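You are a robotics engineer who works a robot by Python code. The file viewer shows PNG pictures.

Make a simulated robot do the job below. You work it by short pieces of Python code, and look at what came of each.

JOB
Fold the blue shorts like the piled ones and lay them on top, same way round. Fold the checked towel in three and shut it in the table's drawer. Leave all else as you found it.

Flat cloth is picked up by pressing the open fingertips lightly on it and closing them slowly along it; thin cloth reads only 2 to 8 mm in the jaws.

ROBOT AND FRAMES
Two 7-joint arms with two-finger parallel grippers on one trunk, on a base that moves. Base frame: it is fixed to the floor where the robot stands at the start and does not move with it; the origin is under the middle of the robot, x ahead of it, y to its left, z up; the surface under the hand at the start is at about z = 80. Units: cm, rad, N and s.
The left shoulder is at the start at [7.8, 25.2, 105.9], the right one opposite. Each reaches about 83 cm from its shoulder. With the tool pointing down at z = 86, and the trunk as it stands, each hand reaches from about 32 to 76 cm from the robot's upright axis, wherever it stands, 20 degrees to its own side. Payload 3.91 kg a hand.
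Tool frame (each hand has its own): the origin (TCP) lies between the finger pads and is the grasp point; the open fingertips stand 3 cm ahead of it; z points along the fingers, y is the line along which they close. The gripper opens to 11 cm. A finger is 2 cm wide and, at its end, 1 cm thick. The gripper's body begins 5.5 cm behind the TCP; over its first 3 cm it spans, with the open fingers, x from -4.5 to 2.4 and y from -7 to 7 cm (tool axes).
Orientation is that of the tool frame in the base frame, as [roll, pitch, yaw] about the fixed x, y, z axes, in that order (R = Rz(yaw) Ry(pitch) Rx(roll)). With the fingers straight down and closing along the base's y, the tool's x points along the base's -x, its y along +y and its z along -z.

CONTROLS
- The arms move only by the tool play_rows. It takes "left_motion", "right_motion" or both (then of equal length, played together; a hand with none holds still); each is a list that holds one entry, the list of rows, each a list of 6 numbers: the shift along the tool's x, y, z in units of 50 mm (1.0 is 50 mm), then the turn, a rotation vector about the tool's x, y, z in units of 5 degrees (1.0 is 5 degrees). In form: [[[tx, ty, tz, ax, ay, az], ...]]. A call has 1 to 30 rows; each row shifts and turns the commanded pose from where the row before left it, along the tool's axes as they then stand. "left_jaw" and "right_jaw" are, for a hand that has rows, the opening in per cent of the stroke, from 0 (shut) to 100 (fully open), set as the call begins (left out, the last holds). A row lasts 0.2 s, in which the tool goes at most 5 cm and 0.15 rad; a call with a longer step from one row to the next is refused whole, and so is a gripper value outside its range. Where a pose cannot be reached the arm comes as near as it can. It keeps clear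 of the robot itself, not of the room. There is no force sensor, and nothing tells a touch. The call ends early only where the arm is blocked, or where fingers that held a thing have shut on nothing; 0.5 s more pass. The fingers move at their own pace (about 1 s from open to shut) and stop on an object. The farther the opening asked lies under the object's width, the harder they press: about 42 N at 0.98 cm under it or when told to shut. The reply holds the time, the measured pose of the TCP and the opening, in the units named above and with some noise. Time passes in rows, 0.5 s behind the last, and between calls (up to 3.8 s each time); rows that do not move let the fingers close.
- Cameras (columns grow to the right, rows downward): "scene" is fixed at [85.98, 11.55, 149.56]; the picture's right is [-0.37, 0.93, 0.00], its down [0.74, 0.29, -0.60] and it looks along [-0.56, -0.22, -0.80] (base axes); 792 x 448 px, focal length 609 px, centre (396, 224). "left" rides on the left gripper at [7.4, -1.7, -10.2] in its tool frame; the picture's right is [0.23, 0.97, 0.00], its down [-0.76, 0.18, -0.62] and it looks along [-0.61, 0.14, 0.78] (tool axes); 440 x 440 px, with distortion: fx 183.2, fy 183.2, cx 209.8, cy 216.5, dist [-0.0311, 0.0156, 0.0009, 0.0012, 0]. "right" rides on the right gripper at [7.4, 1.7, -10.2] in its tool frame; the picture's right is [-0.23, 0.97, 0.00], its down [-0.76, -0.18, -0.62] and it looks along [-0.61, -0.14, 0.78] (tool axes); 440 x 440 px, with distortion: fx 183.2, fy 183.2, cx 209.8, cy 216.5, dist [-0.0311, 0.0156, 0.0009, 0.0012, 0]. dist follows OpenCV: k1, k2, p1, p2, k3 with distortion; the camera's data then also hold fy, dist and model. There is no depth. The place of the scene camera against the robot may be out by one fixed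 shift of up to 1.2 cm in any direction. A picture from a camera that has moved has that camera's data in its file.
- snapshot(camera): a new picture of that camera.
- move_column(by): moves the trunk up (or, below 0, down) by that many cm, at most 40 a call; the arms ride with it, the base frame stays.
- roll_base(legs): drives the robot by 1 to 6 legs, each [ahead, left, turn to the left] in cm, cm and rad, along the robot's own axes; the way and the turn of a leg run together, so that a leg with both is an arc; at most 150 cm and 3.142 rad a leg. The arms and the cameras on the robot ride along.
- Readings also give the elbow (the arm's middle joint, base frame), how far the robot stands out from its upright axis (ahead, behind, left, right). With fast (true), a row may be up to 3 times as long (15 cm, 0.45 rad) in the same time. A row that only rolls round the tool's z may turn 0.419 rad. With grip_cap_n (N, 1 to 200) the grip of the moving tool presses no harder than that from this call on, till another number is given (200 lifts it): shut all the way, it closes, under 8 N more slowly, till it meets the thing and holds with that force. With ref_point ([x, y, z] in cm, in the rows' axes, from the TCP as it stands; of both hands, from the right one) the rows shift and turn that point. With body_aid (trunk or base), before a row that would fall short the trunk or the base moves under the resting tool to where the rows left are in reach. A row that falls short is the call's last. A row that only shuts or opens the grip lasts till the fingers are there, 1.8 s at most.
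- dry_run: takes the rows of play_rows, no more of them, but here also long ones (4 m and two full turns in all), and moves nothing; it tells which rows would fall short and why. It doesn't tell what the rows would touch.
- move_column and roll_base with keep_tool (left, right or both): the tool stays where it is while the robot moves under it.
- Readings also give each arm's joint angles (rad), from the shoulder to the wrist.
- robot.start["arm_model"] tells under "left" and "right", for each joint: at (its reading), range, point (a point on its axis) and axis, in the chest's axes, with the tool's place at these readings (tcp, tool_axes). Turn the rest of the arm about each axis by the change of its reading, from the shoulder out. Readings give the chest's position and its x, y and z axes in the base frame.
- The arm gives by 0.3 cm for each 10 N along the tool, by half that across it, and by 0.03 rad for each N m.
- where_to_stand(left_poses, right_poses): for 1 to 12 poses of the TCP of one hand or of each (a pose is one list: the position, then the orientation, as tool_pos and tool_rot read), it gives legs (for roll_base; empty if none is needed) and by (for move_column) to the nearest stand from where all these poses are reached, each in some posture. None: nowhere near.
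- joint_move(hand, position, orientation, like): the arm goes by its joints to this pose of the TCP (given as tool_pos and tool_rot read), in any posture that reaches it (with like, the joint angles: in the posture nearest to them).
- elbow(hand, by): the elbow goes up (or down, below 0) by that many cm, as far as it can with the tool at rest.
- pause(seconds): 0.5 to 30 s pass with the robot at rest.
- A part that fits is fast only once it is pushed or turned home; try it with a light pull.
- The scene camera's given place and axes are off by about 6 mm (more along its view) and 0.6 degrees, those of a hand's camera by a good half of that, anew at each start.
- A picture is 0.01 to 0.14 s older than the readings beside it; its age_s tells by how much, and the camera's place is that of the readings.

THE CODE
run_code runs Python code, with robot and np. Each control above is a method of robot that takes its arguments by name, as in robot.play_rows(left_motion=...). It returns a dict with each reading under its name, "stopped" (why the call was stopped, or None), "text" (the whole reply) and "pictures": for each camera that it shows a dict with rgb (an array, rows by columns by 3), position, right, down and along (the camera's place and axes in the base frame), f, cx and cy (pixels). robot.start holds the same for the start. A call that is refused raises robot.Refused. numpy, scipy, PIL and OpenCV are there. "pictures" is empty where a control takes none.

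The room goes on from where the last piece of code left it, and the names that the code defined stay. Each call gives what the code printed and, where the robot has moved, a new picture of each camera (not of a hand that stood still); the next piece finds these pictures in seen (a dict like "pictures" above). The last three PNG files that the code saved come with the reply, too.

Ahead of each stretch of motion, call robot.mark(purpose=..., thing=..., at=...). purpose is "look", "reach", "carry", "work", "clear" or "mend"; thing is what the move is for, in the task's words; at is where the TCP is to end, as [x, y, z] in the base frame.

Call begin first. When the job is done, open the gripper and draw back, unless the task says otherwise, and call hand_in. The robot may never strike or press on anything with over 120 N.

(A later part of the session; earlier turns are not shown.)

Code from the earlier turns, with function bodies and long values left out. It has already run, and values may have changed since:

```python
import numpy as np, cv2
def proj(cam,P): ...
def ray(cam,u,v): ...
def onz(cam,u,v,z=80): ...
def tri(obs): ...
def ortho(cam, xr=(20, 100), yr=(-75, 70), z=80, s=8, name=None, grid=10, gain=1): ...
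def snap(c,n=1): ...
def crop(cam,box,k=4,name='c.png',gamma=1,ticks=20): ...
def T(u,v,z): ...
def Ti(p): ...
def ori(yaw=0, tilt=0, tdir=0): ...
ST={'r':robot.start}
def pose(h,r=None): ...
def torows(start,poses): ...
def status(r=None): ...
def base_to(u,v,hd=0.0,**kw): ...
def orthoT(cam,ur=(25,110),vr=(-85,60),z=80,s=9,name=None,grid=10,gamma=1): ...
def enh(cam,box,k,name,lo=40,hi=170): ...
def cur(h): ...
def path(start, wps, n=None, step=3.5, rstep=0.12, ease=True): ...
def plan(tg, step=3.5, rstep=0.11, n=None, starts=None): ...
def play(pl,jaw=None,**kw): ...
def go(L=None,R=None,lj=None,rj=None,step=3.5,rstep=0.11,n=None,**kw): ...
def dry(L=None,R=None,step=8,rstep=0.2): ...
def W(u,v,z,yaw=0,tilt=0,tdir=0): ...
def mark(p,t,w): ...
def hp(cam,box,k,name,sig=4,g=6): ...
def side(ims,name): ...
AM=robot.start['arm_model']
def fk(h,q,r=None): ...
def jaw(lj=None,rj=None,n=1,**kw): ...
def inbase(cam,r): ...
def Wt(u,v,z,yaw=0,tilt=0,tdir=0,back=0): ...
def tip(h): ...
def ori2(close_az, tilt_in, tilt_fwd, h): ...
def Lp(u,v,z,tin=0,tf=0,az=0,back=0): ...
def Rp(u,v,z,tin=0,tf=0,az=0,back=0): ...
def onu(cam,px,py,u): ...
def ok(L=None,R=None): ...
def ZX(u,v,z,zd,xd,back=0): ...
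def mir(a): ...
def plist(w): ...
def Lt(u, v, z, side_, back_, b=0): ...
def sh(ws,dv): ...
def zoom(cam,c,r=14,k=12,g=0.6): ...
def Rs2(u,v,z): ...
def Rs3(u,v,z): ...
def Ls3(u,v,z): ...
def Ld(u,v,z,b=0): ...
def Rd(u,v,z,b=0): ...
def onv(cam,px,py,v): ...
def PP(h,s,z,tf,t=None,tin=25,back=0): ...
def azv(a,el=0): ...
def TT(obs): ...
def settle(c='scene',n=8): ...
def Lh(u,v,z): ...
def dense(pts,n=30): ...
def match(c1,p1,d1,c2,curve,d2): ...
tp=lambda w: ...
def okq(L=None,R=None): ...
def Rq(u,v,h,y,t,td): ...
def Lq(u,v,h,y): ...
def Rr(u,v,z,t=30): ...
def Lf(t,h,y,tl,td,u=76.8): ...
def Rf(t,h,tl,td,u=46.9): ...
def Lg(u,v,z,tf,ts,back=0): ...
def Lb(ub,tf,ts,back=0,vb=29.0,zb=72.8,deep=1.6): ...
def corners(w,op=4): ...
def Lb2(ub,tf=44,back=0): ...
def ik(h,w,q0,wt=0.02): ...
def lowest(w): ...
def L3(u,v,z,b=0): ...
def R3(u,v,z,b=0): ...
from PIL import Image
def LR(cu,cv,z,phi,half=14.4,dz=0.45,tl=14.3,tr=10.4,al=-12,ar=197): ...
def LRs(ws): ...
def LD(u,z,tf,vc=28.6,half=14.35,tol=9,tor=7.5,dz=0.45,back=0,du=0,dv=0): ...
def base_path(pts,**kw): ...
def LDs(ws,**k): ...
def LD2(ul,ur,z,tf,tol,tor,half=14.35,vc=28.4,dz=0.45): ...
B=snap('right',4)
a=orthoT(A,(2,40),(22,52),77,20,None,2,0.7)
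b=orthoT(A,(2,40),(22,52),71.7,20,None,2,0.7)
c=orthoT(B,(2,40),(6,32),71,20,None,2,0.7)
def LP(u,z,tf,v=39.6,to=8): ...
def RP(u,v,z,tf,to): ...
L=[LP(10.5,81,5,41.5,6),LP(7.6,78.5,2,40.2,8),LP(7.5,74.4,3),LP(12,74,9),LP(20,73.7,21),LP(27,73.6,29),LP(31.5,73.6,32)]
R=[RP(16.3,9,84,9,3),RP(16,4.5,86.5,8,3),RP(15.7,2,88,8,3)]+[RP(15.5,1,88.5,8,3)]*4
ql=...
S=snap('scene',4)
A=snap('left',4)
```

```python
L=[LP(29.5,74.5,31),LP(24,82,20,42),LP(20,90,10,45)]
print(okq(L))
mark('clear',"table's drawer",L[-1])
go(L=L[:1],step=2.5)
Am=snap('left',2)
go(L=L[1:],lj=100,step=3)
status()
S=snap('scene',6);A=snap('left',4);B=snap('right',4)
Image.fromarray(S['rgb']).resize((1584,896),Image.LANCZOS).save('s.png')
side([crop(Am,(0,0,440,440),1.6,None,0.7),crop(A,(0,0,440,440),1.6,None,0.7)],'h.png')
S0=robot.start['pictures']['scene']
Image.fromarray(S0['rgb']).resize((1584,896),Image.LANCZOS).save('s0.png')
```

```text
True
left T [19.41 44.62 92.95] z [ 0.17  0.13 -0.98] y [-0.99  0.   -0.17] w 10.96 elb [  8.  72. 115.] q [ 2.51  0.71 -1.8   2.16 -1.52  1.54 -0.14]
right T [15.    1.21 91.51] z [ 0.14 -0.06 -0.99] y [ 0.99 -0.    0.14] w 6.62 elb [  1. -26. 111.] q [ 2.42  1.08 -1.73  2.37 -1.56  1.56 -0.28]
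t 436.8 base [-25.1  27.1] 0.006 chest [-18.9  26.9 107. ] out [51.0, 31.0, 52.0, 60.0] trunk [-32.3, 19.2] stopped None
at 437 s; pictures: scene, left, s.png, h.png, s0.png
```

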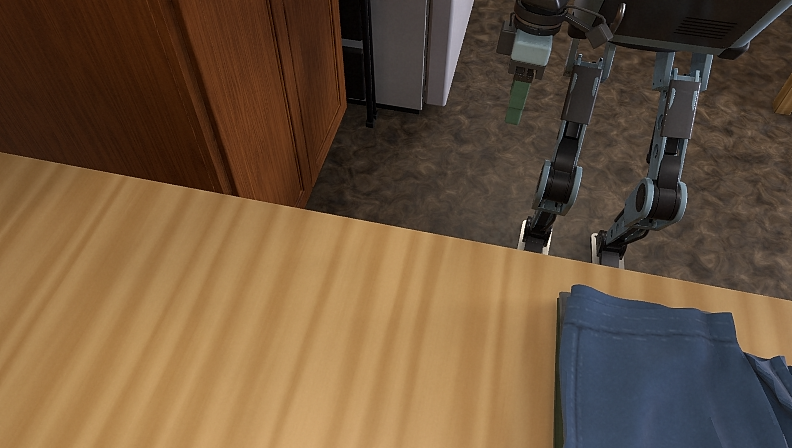

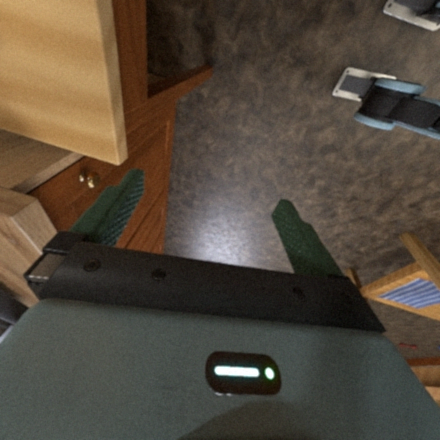

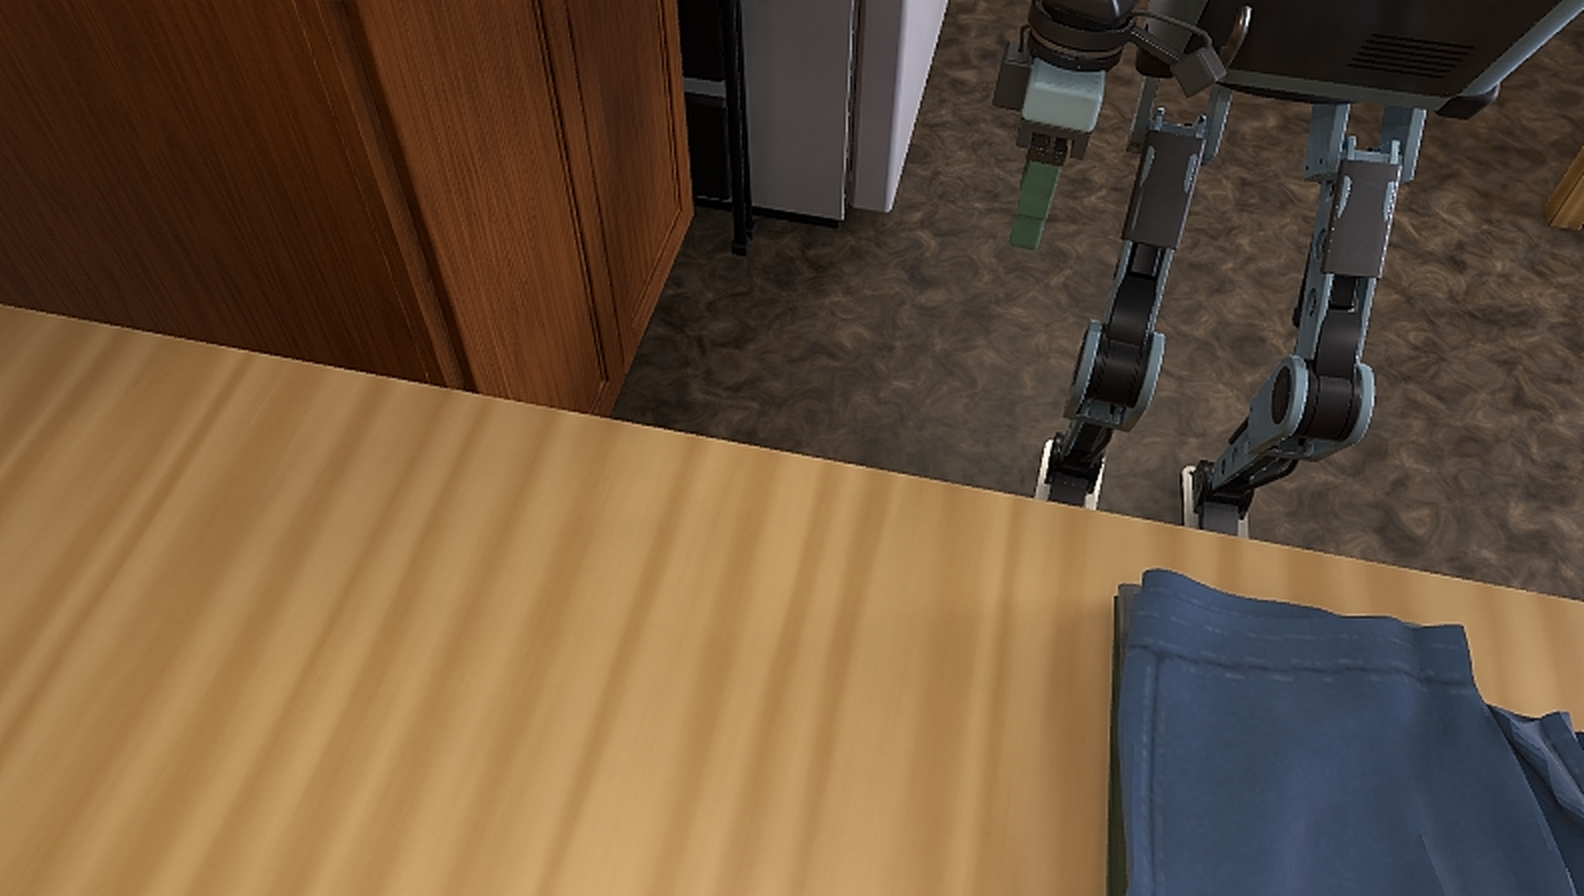

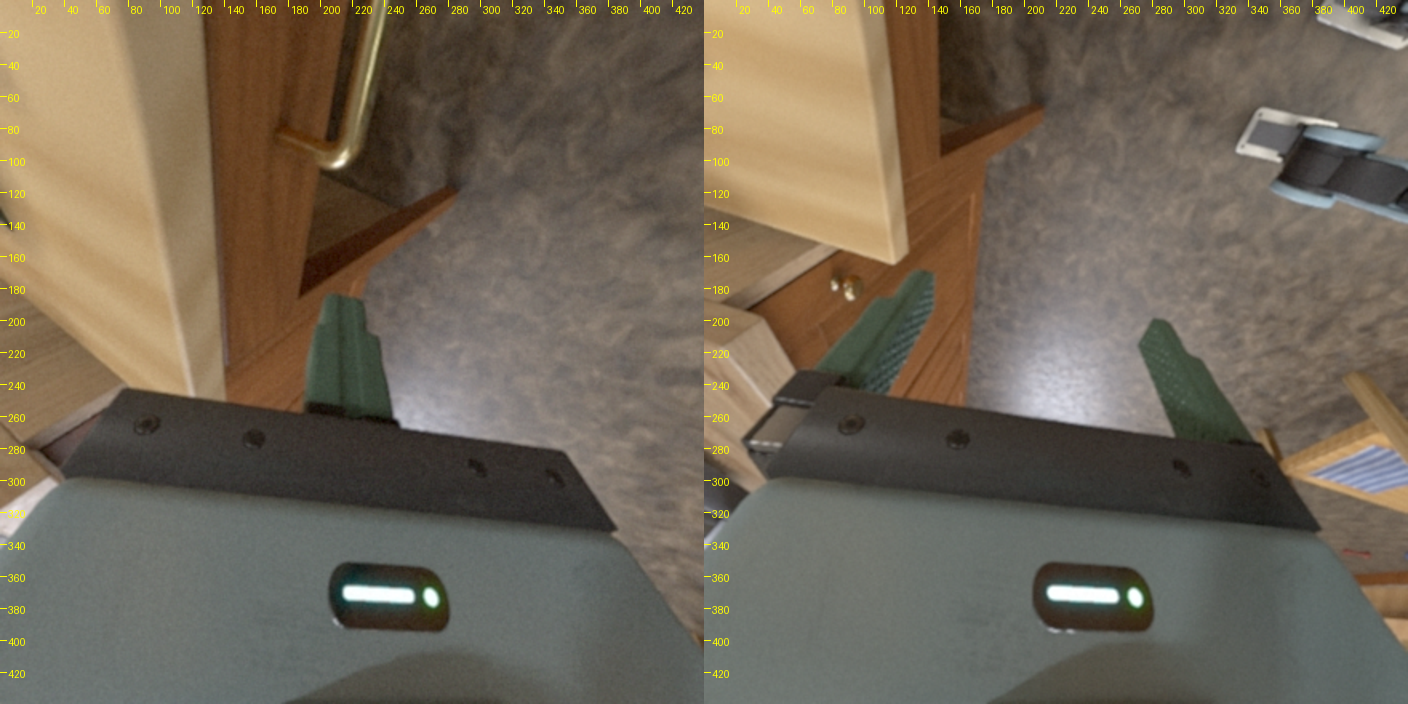

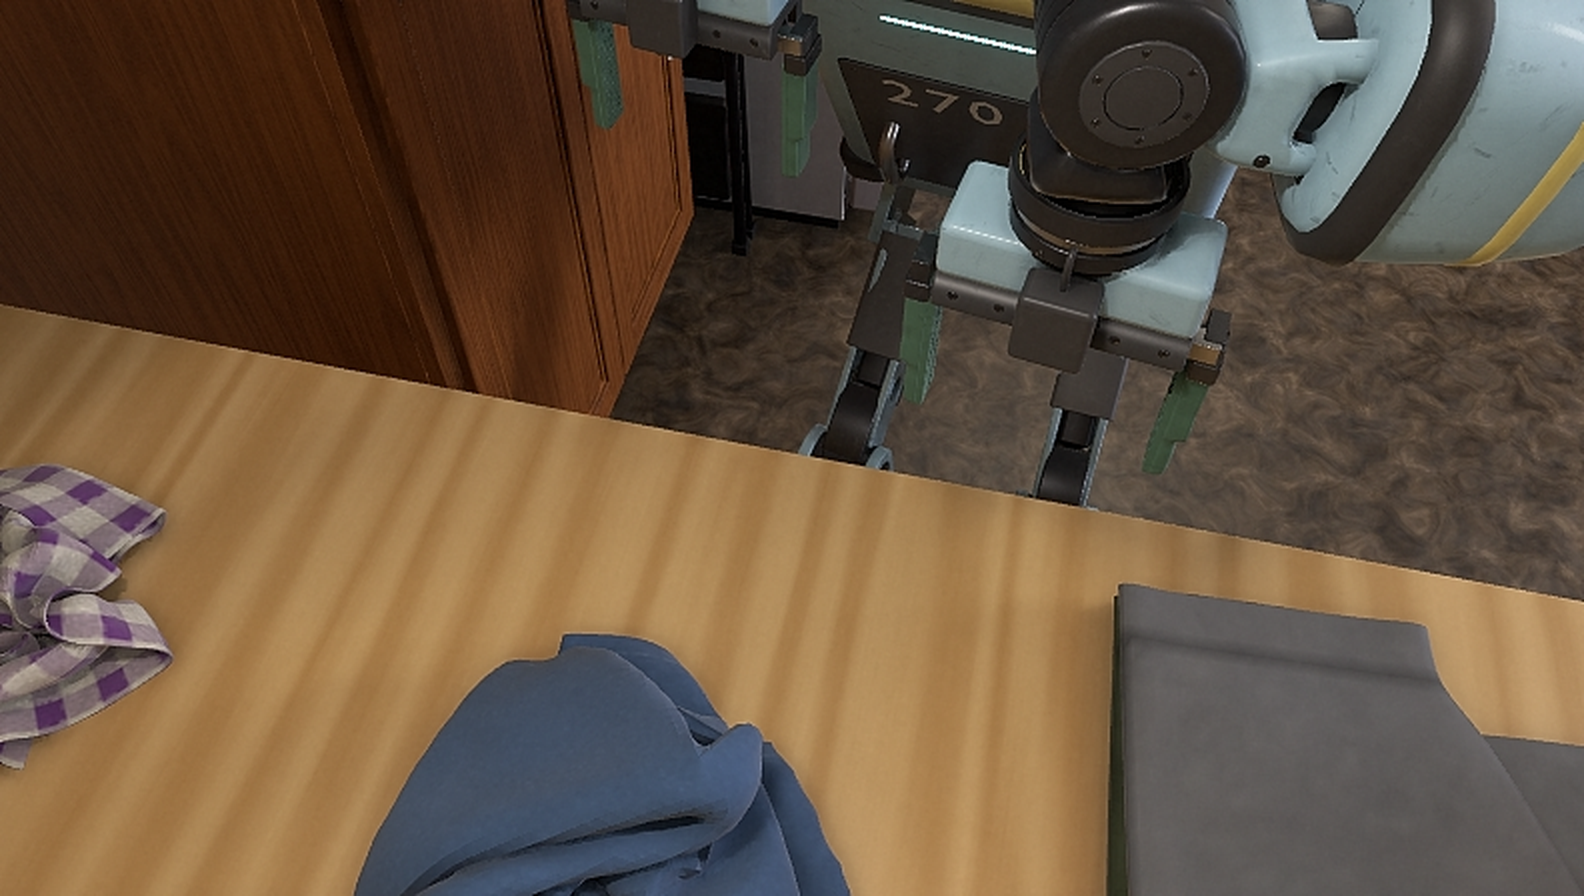

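Request:
hand_in()

```text
Handed in.
```

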